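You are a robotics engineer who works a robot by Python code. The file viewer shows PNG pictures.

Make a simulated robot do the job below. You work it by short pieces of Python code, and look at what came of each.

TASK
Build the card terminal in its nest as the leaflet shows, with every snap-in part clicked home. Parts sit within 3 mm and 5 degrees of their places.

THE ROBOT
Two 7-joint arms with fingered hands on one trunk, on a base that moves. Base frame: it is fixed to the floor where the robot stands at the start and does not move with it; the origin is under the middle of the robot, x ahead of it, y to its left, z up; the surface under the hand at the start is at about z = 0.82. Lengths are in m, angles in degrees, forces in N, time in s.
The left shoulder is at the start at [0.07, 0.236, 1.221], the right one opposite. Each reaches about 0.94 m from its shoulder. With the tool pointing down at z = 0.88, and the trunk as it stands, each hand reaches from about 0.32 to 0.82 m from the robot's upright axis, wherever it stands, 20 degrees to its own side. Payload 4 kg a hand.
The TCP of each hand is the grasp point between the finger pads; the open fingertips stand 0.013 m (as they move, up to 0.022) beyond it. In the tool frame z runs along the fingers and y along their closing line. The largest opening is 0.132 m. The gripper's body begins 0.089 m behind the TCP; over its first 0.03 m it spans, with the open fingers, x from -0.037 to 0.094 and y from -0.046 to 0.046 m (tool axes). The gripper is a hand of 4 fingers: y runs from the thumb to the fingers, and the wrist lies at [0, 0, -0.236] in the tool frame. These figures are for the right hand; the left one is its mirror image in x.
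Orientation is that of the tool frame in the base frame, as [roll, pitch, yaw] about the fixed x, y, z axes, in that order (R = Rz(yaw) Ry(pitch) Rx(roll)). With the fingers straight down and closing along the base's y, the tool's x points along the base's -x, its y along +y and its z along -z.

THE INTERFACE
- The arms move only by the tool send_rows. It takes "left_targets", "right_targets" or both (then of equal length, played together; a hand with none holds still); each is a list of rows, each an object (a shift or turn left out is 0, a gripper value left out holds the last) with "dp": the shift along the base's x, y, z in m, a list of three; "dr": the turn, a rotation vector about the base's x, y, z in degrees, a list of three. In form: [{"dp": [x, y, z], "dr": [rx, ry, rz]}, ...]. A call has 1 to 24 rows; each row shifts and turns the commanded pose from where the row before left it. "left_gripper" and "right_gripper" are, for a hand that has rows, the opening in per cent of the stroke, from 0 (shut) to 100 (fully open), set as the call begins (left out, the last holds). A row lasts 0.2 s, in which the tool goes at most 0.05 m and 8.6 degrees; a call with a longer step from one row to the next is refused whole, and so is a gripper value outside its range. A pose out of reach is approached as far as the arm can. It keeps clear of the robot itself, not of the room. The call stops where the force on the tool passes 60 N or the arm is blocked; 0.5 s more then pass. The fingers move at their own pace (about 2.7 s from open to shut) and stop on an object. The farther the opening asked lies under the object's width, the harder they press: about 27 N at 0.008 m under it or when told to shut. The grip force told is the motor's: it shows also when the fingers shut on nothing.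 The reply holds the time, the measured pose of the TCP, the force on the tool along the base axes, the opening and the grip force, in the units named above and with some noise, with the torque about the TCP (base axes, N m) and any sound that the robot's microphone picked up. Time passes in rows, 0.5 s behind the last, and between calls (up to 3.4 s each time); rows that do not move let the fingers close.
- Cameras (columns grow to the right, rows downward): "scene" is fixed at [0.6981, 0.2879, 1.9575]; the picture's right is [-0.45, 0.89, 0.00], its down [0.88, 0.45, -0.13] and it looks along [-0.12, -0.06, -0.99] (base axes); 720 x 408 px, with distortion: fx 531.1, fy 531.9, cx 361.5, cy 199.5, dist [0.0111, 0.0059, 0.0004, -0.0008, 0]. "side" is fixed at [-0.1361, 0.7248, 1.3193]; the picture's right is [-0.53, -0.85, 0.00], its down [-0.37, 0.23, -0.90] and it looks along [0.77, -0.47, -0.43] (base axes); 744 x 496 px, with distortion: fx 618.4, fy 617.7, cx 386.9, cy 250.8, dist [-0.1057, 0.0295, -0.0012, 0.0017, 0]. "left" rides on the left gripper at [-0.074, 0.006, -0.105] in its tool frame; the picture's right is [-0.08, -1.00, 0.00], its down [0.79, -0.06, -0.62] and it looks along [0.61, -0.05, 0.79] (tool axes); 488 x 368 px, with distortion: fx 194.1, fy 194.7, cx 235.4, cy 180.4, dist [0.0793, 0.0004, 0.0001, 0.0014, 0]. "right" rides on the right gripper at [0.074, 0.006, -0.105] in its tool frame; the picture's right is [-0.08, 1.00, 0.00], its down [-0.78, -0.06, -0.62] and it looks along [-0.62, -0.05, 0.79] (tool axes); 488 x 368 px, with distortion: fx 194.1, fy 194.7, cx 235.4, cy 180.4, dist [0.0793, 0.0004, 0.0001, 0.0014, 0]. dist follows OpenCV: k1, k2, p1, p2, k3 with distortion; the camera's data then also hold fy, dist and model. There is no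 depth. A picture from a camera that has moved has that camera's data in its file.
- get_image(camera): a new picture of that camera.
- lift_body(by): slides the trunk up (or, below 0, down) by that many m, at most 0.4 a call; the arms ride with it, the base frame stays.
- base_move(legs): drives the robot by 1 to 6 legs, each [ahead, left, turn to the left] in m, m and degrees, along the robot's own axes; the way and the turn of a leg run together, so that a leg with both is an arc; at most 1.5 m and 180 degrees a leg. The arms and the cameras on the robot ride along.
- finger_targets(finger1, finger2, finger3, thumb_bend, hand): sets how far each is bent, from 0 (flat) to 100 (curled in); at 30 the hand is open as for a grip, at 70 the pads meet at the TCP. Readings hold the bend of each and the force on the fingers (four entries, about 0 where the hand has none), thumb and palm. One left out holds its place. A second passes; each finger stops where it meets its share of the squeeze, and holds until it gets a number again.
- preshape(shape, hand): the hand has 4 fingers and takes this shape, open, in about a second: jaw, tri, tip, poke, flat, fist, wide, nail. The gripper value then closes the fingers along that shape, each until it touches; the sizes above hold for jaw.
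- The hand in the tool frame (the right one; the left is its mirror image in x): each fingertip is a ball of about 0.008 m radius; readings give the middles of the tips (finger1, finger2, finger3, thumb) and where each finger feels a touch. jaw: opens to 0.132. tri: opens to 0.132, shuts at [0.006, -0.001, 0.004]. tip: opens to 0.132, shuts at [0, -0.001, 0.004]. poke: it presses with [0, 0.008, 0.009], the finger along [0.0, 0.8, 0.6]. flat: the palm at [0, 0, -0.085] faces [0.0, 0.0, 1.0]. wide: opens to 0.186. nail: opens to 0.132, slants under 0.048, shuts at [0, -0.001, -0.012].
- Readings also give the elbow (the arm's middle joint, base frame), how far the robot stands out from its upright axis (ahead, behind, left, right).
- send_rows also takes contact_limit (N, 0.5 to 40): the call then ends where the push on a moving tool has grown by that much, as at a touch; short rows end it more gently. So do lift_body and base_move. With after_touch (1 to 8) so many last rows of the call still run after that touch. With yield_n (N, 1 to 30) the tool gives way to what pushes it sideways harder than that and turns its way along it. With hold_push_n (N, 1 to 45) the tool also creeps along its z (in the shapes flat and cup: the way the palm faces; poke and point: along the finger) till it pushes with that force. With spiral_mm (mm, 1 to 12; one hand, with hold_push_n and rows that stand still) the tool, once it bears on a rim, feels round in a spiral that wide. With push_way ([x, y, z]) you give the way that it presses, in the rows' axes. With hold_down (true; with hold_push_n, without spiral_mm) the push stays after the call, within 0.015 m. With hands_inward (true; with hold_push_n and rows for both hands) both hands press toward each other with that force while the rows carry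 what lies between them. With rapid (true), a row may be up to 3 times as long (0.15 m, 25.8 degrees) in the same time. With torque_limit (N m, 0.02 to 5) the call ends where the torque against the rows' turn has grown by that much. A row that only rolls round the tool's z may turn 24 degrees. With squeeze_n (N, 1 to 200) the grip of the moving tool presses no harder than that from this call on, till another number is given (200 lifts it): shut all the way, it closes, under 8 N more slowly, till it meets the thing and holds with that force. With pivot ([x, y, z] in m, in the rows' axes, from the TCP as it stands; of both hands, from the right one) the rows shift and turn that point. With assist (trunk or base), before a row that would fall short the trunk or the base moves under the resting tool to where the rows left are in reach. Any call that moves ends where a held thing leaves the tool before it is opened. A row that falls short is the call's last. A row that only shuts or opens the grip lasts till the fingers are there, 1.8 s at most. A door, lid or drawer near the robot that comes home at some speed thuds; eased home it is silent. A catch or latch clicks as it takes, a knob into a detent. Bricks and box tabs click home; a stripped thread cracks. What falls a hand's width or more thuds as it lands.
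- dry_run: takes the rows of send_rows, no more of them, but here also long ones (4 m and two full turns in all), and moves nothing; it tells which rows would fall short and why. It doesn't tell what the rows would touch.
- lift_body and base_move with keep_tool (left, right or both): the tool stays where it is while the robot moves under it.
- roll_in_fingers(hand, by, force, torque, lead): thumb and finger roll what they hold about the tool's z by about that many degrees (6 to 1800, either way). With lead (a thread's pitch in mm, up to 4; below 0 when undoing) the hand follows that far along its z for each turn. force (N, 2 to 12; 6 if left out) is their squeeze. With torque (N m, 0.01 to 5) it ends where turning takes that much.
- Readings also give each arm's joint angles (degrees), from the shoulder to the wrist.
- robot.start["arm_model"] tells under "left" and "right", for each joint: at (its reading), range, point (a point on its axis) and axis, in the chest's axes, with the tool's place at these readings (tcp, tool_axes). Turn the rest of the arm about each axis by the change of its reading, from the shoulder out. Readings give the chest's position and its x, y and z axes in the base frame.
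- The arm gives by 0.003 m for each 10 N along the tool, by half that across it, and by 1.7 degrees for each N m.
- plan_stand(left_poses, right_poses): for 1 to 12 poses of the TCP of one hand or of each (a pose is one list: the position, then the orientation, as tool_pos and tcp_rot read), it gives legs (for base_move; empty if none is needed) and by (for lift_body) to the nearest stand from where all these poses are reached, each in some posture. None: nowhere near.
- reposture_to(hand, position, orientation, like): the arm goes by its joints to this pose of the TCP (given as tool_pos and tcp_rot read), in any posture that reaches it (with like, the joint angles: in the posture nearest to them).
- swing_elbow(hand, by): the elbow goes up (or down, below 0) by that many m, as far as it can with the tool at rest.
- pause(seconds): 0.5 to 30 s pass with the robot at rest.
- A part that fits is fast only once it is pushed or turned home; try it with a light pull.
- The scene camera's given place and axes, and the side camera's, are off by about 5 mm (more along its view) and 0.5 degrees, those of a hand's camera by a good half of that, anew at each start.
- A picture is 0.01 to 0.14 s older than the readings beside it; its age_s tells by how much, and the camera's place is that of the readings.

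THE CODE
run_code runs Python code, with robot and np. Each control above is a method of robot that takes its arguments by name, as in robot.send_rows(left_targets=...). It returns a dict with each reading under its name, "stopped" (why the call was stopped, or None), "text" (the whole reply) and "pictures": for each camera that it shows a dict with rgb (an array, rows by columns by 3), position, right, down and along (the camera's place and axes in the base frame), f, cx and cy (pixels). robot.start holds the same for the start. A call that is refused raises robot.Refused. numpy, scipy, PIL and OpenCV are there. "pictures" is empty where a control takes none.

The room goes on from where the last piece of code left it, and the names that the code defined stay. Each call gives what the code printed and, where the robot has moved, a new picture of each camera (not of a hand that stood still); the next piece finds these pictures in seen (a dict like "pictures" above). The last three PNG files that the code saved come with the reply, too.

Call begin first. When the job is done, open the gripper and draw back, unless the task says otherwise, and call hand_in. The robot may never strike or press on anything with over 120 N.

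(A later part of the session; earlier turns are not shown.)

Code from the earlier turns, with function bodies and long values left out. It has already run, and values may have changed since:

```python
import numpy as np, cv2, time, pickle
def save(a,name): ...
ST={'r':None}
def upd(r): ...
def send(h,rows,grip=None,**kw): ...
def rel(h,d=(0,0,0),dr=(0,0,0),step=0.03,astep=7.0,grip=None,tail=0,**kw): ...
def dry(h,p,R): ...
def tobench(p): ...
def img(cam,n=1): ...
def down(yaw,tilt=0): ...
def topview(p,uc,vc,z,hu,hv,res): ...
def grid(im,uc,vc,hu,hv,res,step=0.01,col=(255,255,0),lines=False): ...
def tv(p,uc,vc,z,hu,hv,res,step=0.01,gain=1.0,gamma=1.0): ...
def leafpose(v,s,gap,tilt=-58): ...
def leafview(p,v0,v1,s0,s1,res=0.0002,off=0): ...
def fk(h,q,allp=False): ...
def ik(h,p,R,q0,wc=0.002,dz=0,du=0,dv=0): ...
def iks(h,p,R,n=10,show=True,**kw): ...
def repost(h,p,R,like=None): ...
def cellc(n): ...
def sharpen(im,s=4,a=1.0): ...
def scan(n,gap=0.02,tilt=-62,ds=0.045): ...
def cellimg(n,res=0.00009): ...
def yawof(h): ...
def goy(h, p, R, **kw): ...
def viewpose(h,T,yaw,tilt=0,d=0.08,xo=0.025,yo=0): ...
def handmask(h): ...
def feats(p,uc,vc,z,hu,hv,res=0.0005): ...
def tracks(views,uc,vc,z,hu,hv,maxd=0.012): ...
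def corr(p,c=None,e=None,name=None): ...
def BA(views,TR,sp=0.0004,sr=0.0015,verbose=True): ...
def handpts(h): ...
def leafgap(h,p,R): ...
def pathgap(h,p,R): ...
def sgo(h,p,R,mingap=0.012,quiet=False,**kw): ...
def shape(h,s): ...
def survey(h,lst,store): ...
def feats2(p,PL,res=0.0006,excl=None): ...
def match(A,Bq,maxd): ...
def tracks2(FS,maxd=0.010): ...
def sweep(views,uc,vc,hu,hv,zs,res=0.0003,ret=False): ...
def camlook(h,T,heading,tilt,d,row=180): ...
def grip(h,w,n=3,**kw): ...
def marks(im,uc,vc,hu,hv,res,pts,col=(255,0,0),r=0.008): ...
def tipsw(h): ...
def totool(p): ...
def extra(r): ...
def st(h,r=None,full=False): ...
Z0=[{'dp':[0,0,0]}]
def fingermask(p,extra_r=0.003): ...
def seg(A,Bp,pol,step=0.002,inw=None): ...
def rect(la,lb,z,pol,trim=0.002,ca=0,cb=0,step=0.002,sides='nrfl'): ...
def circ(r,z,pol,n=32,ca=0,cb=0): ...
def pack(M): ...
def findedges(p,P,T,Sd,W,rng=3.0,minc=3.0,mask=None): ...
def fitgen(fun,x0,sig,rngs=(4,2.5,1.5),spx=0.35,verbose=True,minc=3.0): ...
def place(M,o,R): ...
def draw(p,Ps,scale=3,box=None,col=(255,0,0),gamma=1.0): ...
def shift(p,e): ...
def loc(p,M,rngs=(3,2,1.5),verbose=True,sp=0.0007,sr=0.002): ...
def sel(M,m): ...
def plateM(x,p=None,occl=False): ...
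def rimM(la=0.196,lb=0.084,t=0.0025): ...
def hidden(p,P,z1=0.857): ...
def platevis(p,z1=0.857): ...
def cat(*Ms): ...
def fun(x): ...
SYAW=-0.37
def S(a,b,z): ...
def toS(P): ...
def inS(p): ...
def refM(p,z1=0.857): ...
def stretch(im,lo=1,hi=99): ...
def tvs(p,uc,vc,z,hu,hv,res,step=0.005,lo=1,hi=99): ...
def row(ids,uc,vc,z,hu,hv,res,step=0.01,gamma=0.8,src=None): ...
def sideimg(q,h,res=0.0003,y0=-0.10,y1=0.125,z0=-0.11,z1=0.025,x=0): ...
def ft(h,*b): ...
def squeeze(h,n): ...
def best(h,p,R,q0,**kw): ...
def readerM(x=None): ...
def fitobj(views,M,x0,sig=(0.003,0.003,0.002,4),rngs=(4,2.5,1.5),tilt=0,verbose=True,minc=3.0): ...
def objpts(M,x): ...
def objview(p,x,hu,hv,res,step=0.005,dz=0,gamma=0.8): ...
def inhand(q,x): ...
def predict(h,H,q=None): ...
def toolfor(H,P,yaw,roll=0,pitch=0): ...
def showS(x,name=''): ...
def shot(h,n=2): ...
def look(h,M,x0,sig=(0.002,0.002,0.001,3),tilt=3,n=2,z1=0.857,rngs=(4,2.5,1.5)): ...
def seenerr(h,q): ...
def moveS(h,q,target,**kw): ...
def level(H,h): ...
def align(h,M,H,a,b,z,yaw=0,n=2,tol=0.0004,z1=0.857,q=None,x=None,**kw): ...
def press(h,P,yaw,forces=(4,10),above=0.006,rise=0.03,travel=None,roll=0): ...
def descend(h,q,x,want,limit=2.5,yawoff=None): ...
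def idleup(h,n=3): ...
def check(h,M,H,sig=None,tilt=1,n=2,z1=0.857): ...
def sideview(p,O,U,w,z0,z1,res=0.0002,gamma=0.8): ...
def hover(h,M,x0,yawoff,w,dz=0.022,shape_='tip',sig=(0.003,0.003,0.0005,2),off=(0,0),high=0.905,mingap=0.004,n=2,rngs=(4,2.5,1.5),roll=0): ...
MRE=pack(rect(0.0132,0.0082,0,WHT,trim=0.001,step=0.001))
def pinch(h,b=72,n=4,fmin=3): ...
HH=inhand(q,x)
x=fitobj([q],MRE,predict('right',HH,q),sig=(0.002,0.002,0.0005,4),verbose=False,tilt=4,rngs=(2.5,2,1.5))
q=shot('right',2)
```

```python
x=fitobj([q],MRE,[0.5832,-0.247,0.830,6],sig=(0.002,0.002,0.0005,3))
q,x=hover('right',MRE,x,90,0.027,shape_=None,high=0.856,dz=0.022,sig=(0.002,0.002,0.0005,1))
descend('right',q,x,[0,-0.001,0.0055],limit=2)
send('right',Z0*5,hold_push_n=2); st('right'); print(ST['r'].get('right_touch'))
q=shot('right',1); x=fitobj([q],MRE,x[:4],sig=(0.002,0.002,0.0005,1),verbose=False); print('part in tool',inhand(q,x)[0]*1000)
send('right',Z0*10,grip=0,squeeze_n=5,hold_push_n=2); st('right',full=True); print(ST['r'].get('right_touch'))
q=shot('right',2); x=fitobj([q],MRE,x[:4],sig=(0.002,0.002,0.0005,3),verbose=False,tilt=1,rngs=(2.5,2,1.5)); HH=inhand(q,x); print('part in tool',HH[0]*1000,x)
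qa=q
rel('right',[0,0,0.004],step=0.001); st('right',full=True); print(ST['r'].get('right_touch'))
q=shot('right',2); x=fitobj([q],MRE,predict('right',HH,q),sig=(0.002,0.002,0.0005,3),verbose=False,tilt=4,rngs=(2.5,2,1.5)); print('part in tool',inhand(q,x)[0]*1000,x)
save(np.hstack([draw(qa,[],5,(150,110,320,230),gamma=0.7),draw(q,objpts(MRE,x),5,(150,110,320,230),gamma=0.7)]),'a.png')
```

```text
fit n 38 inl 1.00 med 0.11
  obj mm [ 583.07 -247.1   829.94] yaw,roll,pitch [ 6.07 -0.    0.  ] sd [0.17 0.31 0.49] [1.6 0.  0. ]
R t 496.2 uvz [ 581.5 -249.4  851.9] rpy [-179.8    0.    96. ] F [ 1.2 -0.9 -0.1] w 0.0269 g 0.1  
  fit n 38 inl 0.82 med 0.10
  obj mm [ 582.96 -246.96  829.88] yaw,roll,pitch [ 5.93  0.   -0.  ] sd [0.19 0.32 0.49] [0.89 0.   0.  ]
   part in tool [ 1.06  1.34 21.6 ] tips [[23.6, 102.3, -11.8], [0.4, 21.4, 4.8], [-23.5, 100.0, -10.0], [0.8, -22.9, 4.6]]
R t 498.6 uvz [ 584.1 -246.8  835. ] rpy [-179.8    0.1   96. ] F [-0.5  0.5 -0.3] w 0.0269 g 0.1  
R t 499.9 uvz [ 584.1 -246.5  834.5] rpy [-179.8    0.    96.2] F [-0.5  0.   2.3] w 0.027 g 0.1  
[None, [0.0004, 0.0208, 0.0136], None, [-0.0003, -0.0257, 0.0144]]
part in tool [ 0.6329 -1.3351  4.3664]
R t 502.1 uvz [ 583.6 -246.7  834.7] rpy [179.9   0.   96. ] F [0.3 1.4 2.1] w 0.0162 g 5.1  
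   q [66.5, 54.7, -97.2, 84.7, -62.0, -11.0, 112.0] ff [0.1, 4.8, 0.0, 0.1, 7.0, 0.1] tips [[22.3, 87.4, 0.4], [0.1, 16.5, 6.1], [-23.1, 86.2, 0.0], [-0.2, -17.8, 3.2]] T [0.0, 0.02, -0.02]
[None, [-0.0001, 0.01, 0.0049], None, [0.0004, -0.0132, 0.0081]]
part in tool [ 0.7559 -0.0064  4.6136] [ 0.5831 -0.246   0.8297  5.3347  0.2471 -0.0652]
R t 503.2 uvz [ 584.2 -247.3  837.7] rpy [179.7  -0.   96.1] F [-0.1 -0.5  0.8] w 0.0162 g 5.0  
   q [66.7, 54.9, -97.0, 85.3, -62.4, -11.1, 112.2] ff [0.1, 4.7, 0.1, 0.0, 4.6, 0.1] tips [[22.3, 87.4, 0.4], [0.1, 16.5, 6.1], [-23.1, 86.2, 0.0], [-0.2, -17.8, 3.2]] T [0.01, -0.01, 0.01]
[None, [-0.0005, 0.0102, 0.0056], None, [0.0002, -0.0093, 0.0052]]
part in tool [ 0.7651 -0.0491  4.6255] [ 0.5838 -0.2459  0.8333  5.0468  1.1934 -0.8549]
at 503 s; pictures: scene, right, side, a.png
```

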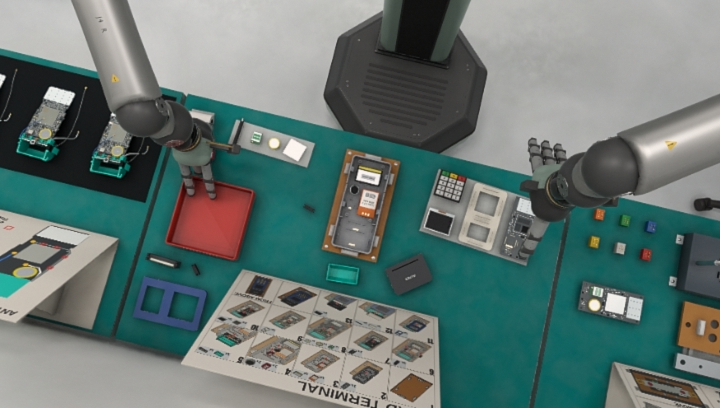

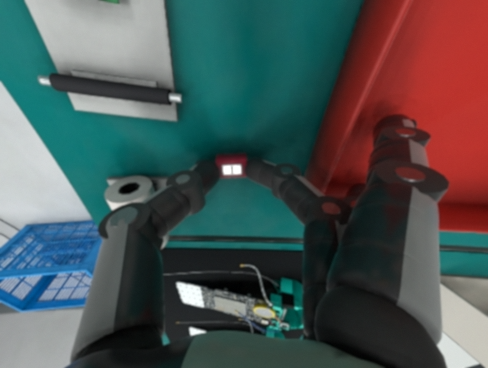

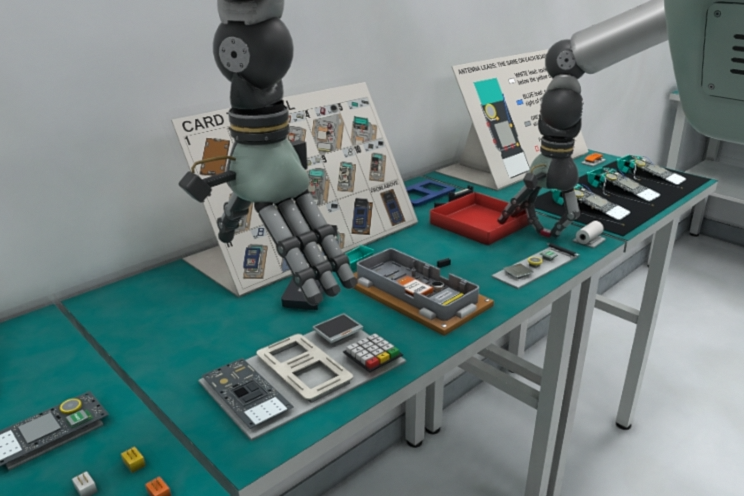

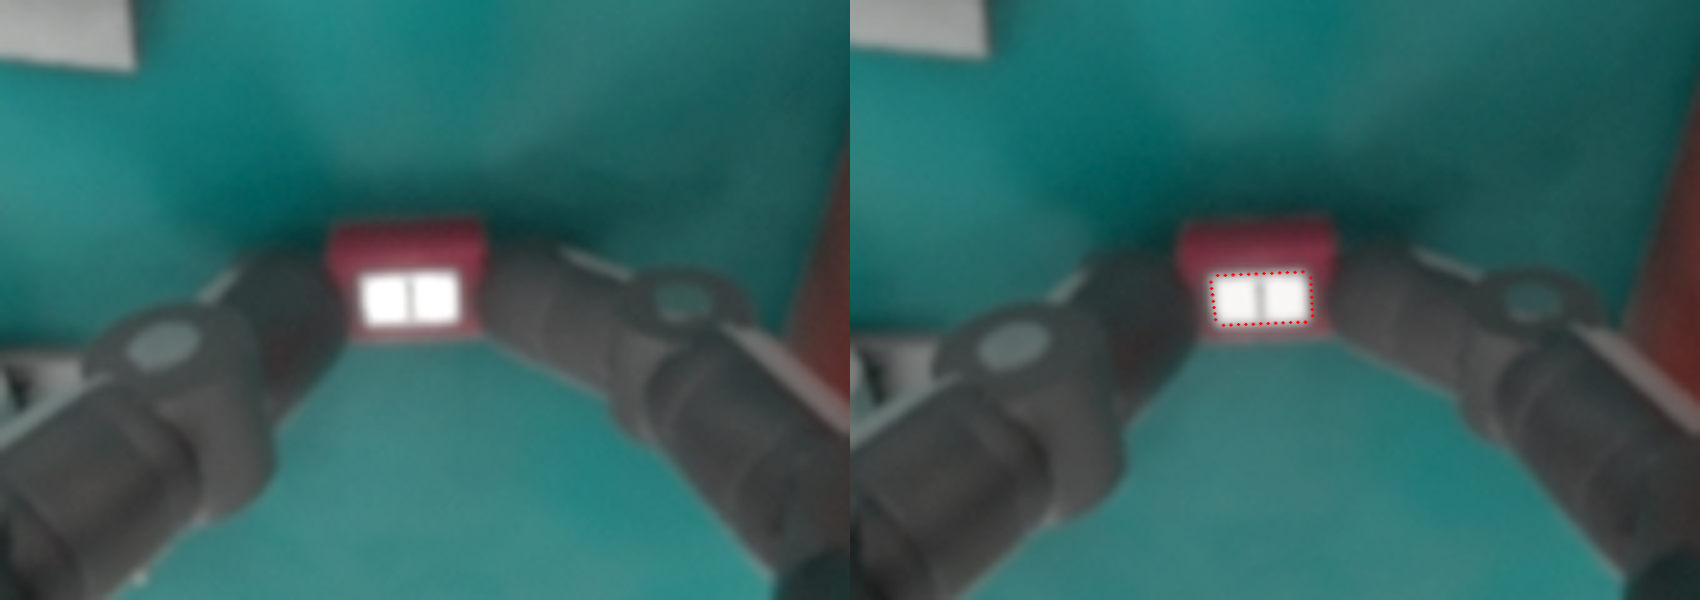

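```python
idleup('right')
q=shot('right',2); x=fitobj([q],MRE,predict('right',HH,q),sig=(0.002,0.002,0.0003,3),verbose=False,tilt=0.5,rngs=(2.5,2,1.5)); HH=inhand(q,x); print('part in tool',HH[0]*1000,x)
rel('right',[0,0,0.055],step=0.008)
p,R=toolfor(HH,S(-0.0025,-0.023,0.888),SYAW); sgo('right',p,R,step=0.02)
p,R=toolfor(HH,S(-0.0025,-0.023,0.866),SYAW); sgo('right',p,R,step=0.006)
q,x=check('right',MRE,HH,sig=(0.002,0.002,0.0003,1))
q,x=align('right',MRE,HH,-0.0025,-0.023,0.856,contact_limit=2,q=q,x=x,n=3); st('right',full=True); print(ST['r'].get('right_touch'))
save(draw(q,[objpts(MRE,x)],5,(130,90,340,250),gamma=0.7),'a.png')
```

```text
R t 505.9 uvz [ 584.2 -247.2  837.3] rpy [179.7   0.   96. ] F [ 0.2  1.  -0.2] w 0.1085 g 4.8  
   q [66.7, 54.9, -97.0, 85.2, -62.4, -11.1, 112.2] ff [0.0, 4.6, 0.1, 0.0, 4.7, 0.0] tips [[23.6, 102.7, -13.3], [0.1, 16.5, 6.1], [-22.7, 85.3, 1.4], [-0.2, -17.8, 3.2]] T [0.01, 0.01, -0.03]
part in tool [ 0.7539 -0.0368  4.6277] [ 0.5839 -0.2458  0.8329  4.8959  0.1689 -0.1755]
R t 512.4 uvz [612.3  71.1 891.1] rpy [180.    0.3  90.6] F [-0.5  1.   0.2] w 0.1085 g 4.2  
R t 513.5 uvz [610.2  72.9 871.2] rpy [-179.9    0.4   90.6] F [-0.5  0.5  0.3] w 0.1085 g 4.4  
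part in shell frame mm [ -3.39 -20.77 866.49] yaw -0.15 roll -0.1 pitch -0.0
   tcp (seen) [ -3.35 -21.58 871.12] read [ -3.83 -22.25 871.2 ] in hand [ 0.84 -0.03  4.63]
R t 514.9 uvz [612.6  70.8 861.7] rpy [180.    0.3  90.6] F [ 0.1 -0.2  0. ] w 0.1085 g 4.2 STOP: stopped in row 4 (right hand): the force on the tool changed by as much as was asked; the comma 
part in shell frame mm [ -1.74 -21.85 857.5 ] yaw -0.26 roll 0.0 pitch -0.0
   tcp (seen) [ -1.7  -22.66 862.13] read [ -1.43 -24.34 861.7 ] in hand [ 0.84 -0.03  4.63]
R t 514.9 uvz [612.6  70.8 861.7] rpy [180.    0.3  90.6] F [ 0.1 -0.2  0. ] w 0.1085 g 4.2 STOP: stopped in row 4 (right hand): the force on the tool changed by as much as was asked; the comma 
   q [73.3, 14.5, -101.2, 76.9, -71.5, -12.7, 151.4] ff [0.1, 4.6, 0.5, 0.0, 4.4, 0.1] tips [[23.6, 102.7, -13.3], [0.1, 16.5, 6.1], [-23.0, 87.7, -1.4], [-0.2, -17.8, 3.2]] T [0.0, -0.06, -0.05]
[None, [0.0001, 0.0107, 0.0055], [-0.0201, 0.0879, 0.0063], [-0.0002, -0.0097, 0.0056]]
at 515 s; pictures: scene, right, side, a.png
```

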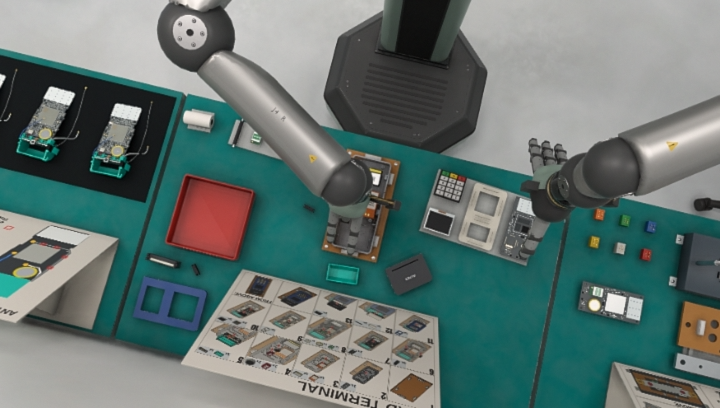

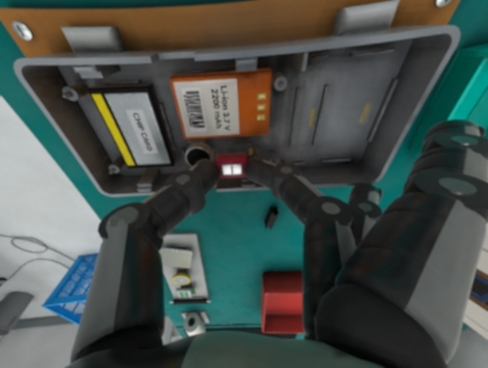

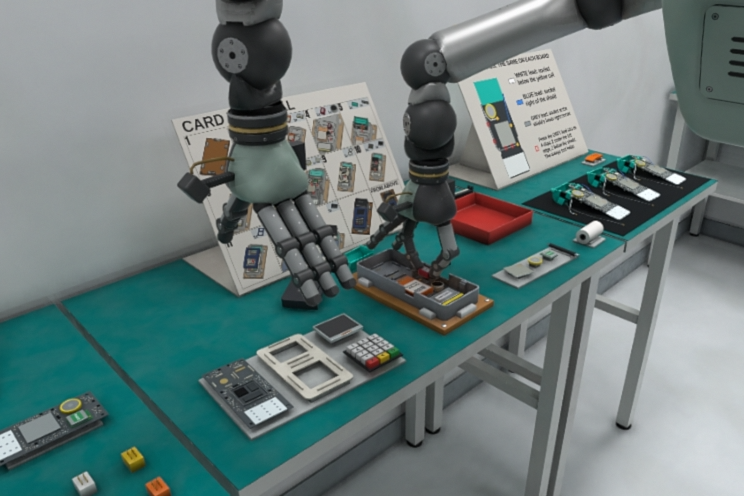

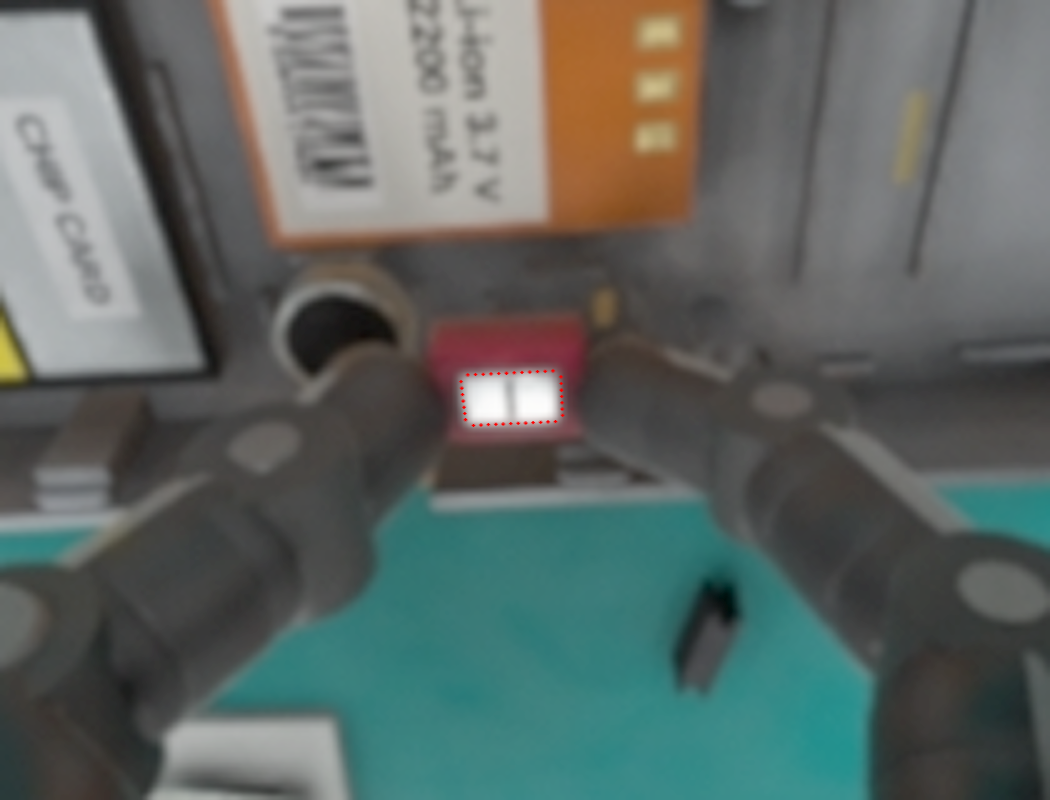

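```python
rel('right',[0,0,0.003],step=0.002)
for b in (0,2,0):
    r=upd(robot.finger_targets(finger3=b,hand='right')); print(r['right_bend'],r['right_fingertips'],r['right_finger forces'],extra(r))
    if r['right_bend'][2]<4: break
```

```text
[1.0, 66.0, 7.0, 65.0] [[0.0236, 0.1027, -0.0133], [0.0001, 0.0165, 0.0061], [-0.0224, 0.0961, -0.0061], [-0.0002, -0.0178, 0.0032]] [0.1, 4.5, 0.0, 0.1, 4.5, 0.1] []
[1.0, 66.0, 8.0, 65.0] [[0.0236, 0.1027, -0.0133], [0.0001, 0.0165, 0.0061], [-0.0224, 0.0961, -0.0061], [-0.0002, -0.0178, 0.0032]] [0.0, 4.6, 0.1, 0.1, 4.5, 0.0] []
[1.0, 66.0, 5.0, 65.0] [[0.0236, 0.1027, -0.0133], [0.0001, 0.0165, 0.0061], [-0.023, 0.099, -0.0087], [-0.0002, -0.0178, 0.0032]] [0.1, 4.6, 0.1, 0.0, 4.5, 0.0] []
at 518 s; pictures: scene, right, side
```

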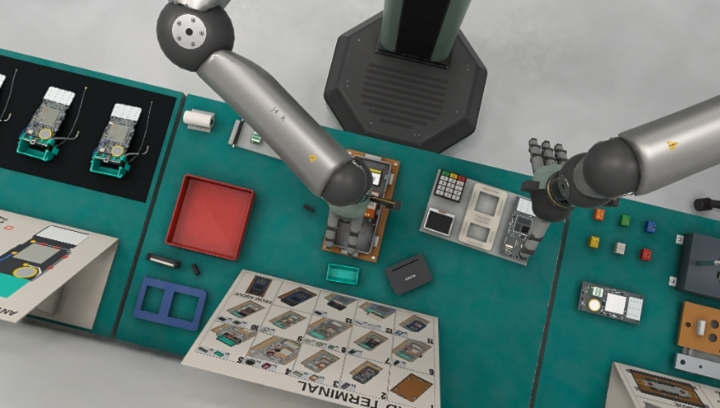

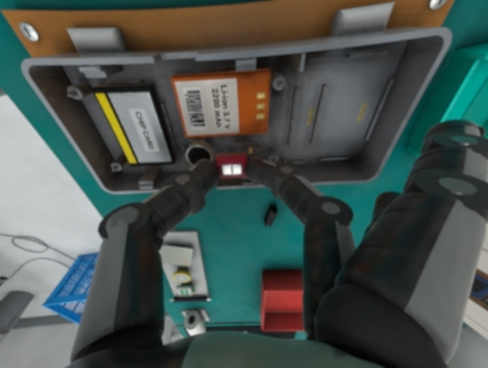

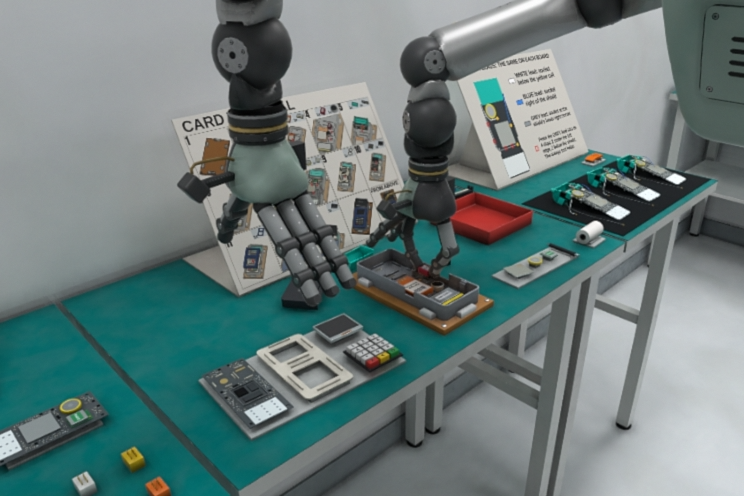

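```python
upd(robot.finger_targets(finger3=0,hand='right'))
q,x=align('right',MRE,HH,-0.0025,-0.023,0.856,contact_limit=2,n=3)
rel('right',[0,0,-0.009],step=0.0007,contact_limit=2); st('right',full=True); print(ST['r'].get('right_touch'))
q,x=check('right',MRE,HH,tilt=3)
save(draw(q,[objpts(MRE,x)],5,(130,90,340,250),gamma=0.7),'a.png')
```

```text
part in shell frame mm [ -1.55 -21.31 860.82] yaw -0.20 roll -0.0 pitch -0.0
   tcp (seen) [ -1.52 -22.14 865.45] read [ -0.96 -23.63 865.3 ] in hand [ 0.85 -0.01  4.63]
part in shell frame mm [ -3.   -23.06 856.01] yaw -0.14 roll -0.1 pitch -0.1
   tcp (seen) [ -2.95 -23.89 860.65] read [ -2.93 -24.61 860.2 ] in hand [ 0.86 -0.03  4.63]
part in shell frame mm [ -3.01 -22.95 856.08] yaw -0.15 roll -0.1 pitch -0.1
   tcp (seen) [ -2.97 -23.78 860.71] read [ -3.01 -24.49 860.3 ] in hand [ 0.86 -0.03  4.63]
part in shell frame mm [ -2.65 -23.22 856.24] yaw -0.11 roll -0.1 pitch -0.1
   tcp (seen) [ -2.6  -24.04 860.88] read [ -2.66 -24.78 860.5 ] in hand [ 0.85 -0.03  4.63]
R t 523.6 uvz [614.5  70.8 856.3] rpy [180.    0.3  90.6] F [-0.2 -0.1  0.9] w 0.1093 g 3.8 STOP: stopped in row 9 (right hand): the force on the tool changed by as much as was asked; the comma 
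   q [72.8, 14.4, -101.3, 75.9, -70.9, -12.7, 150.4] ff [0.0, 4.3, 0.0, 0.0, 4.6, 0.1] tips [[23.6, 102.7, -13.3], [-0.3, 15.2, 5.4], [-22.9, 100.5, -11.2], [-0.6, -17.9, 3.1]] T [0.0, 0.02, -0.01]
[None, [-0.0001, 0.0087, 0.0054], None, [0.0, -0.0131, 0.0062]]
part in shell frame mm [ -1.46 -23.46 851.63] yaw -0.15 roll -0.2 pitch -0.7
   tcp (seen) [ -0.98 -24.39 856.27] read [  0.43 -24.26 856.3 ] in hand [ 0.96 -0.46  4.63]
at 524 s; pictures: scene, right, side, a.png
```

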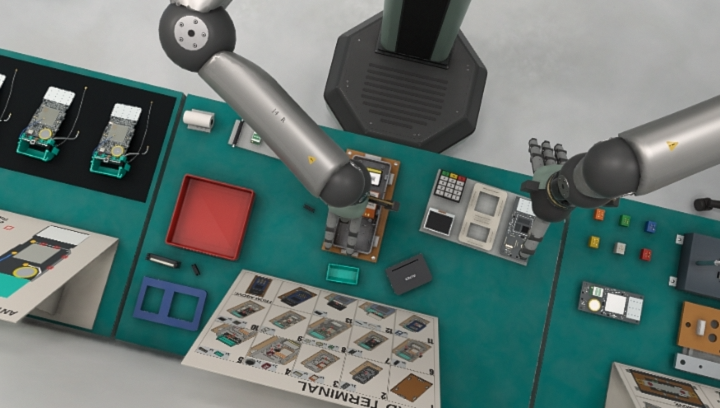

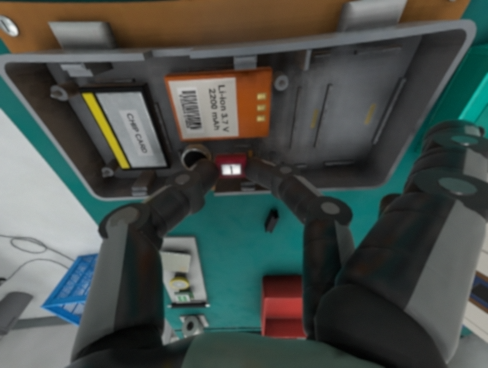

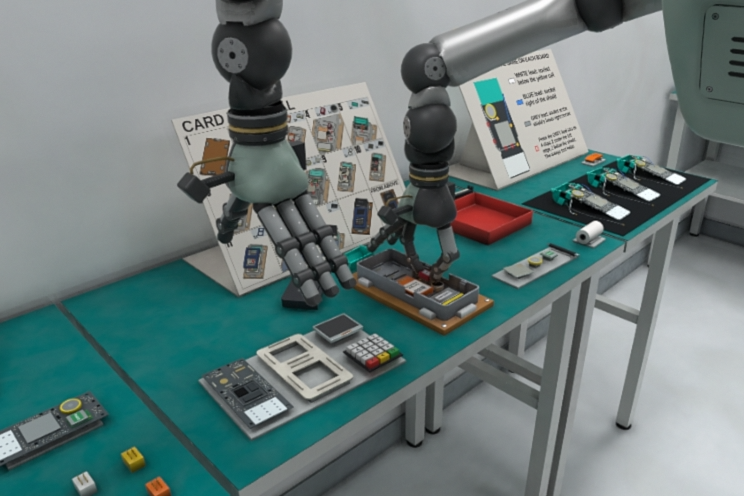

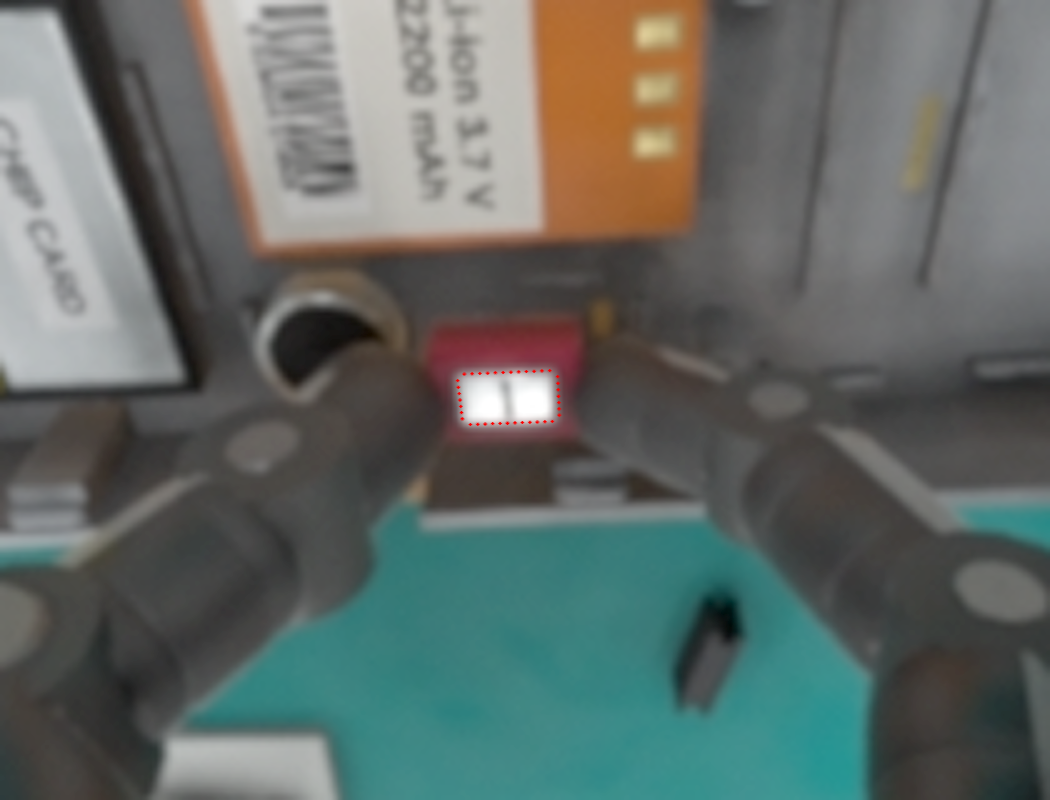

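```python
rel('right',[0,0.0003,0.0008]); 
rel('right',[0.004,0,0],step=0.0005,contact_limit=1.8); st('right',full=True); print(ST['r'].get('right_touch'))
q,x=check('right',MRE,HH,tilt=3)
```

```text
R t 525.8 uvz [616.9  71.1 856.2] rpy [180.    0.3  90.6] F [-0.1 -0.5 -0.6] w 0.1097 g 4.2  
   q [72.9, 14.1, -101.3, 75.1, -70.9, -12.4, 149.9] ff [0.0, 4.2, 0.0, 0.0, 4.0, 0.0] tips [[23.6, 102.7, -13.3], [-0.3, 15.2, 5.4], [-22.9, 100.5, -11.2], [-0.6, -17.9, 3.1]] T [0.01, 0.04, -0.01]
[None, [-0.0001, 0.0095, 0.0053], None, [-0.0001, -0.0109, 0.0065]]
part in shell frame mm [  1.56 -23.21 852.25] yaw -0.13 roll -0.4 pitch -0.9
   tcp (seen) [  2.25 -24.18 856.88] read [  2.85 -23.99 856.2 ] in hand [ 1.02 -0.67  4.63]
at 526 s; pictures: scene, right, side
```

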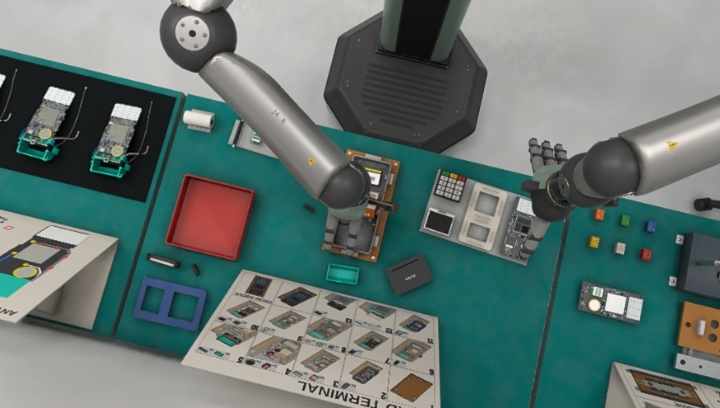

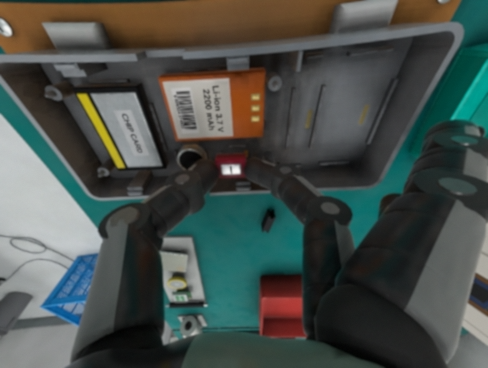

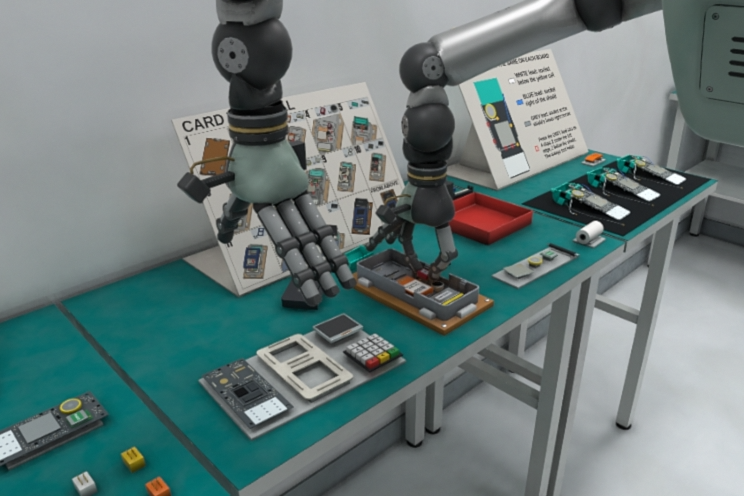

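```python
rel('right',[0,0.0002,0.0013]); 
rel('right',[0.004,0,0],step=0.0005,contact_limit=1.8); st('right',full=True); print(ST['r'].get('right_touch'))
q,x=check('right',MRE,HH,tilt=3)
save(draw(q,[objpts(MRE,x)],5,(130,90,340,250),gamma=0.7),'a.png')
```

```text
R t 528.2 uvz [619.4  70.  857.3] rpy [180.    0.3  90.6] F [-1.2  0.4  1.5] w 0.1099 g 5.0  
   q [73.0, 13.9, -101.2, 74.4, -71.0, -12.1, 149.4] ff [0.1, 6.4, 0.1, 0.1, 4.8, 0.0] tips [[23.6, 102.7, -13.3], [-0.6, 13.4, 5.0], [-22.9, 100.5, -11.2], [0.6, -19.0, 4.4]] T [-0.01, -0.01, -0.01]
[None, [0.0005, 0.0109, 0.0059], None, [-0.0005, -0.0121, 0.0058]]
part in shell frame mm [  4.05 -22.91 853.83] yaw -0.13 roll -0.7 pitch -1.9
   tcp (seen) [  5.53 -23.97 858.46] read [  5.37 -25.08 857.3 ] in hand [ 1.11 -1.47  4.62]
at 528 s; pictures: scene, right, side, a.png
```

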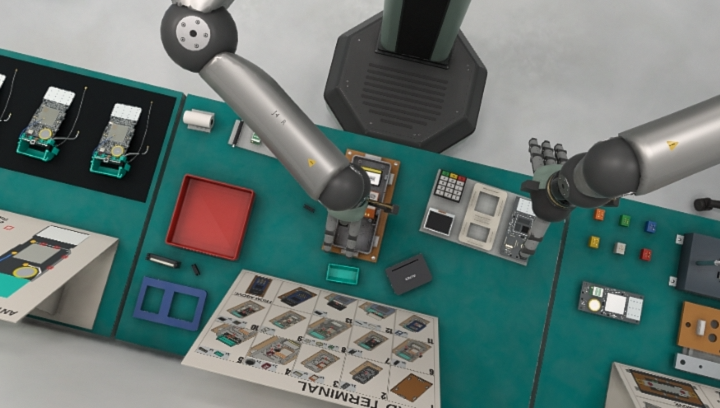

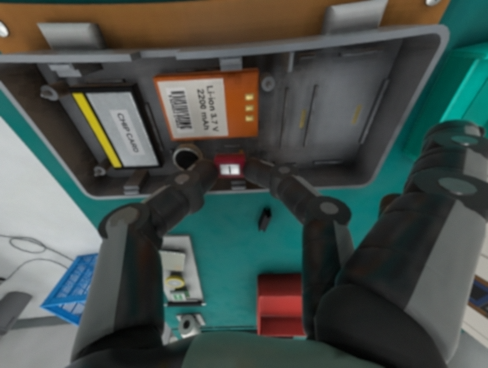

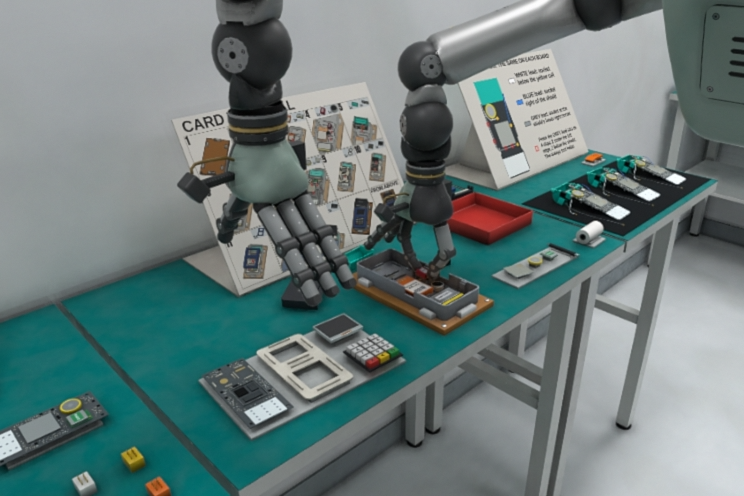

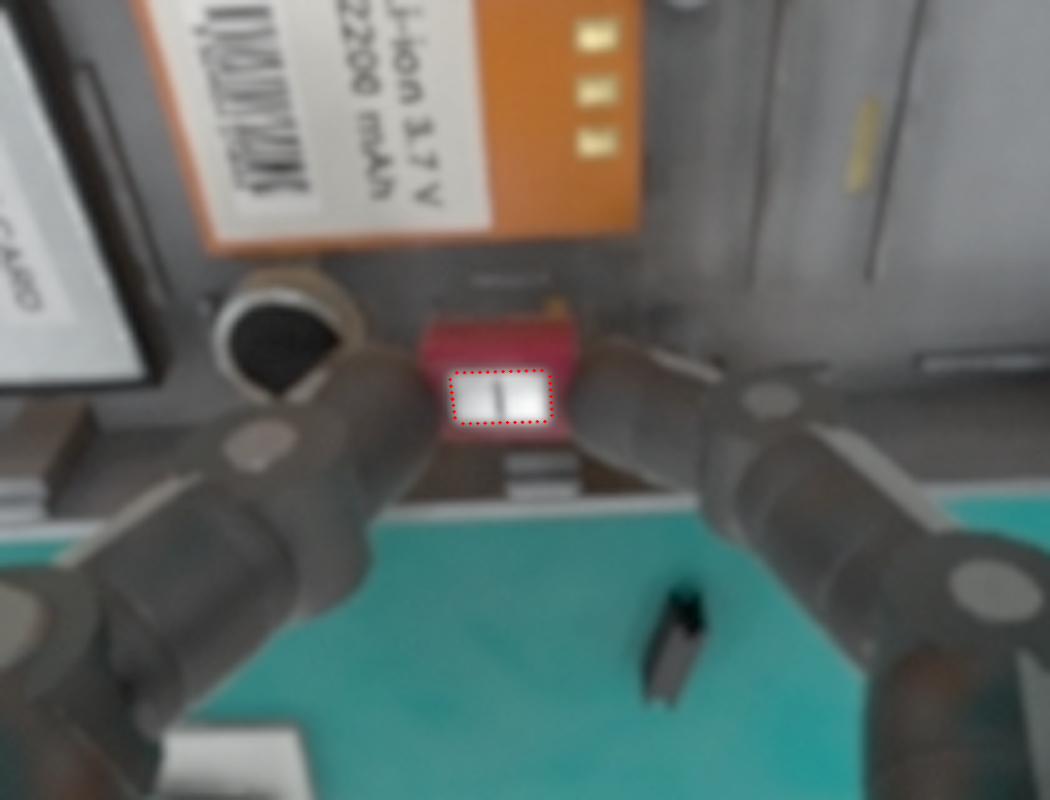

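```python
rel('right',[-0.002,0,-0.0015],step=0.001); st('right')
q,x=check('right',MRE,HH,tilt=3)
grip('right',0.024,n=4); st('right',full=True)
rel('right',[-0.001,0,0.04],step=0.005); st('right')
squeeze('right',200); shape('right','jaw')
sgo('right',S(0.005,-0.05,0.895),down(92))
q,x=look('right',MRE,np.r_[S(0.004,-0.023,0.844),0,0,5],sig=(0.003,0.002,0.001,3),tilt=10)
save(np.hstack([draw(q,[objpts(MRE,x)],5,(130,20,340,190),gamma=0.7),tv(inS(q),0.0,-0.015,0.843,0.0425,0.03,0.0001,0.005,gamma=0.7)]),'a.png')
```

```text
R t 529.2 uvz [619.3  70.2 856.2] rpy [179.9   0.3  90.6] F [-1.4  0.3  2. ] w 0.11 g 5.7  
part in shell frame mm [  2.5  -22.86 852.49] yaw -0.15 roll -0.5 pitch -2.0
   tcp (seen) [  4.19 -23.93 857.11] read [  5.22 -24.84 856.2 ] in hand [ 1.12 -1.68  4.62]
R t 531.2 uvz [617.7  69.6 857.2] rpy [180.    0.3  90.6] F [-4.1  0.4  3. ] w 0.0241 g 0.0  
   q [72.8, 14.0, -101.2, 74.7, -71.0, -12.4, 149.6] ff [0.1, 4.7, 0.1, 0.1, 0.1, 0.0] tips [[23.6, 102.7, -13.3], [-0.1, 16.9, 4.5], [-22.9, 100.5, -11.2], [0.6, -23.1, 4.5]] T [-0.01, -0.04, 0.01]
R t 533.5 uvz [617.3  70.2 895.3] rpy [180.    0.3  90.6] F [-0.8 -0.9  0.5] w 0.0234 g 0.1  
R t 535.5 uvz [619.1  44.  895.1] rpy [-179.9    0.    92. ] F [ 0.2 -0.1 -0.1] w 0.1316 g 0.0  
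part in shell frame mm [  6.36 -22.76 843.83] yaw -0.41 roll 1.4 pitch 1.9
   tcp (seen) [  5.56 -50.43 895.81] read [  5.27 -51.02 895.1 ]
at 535 s; pictures: scene, right, side, a.png
```

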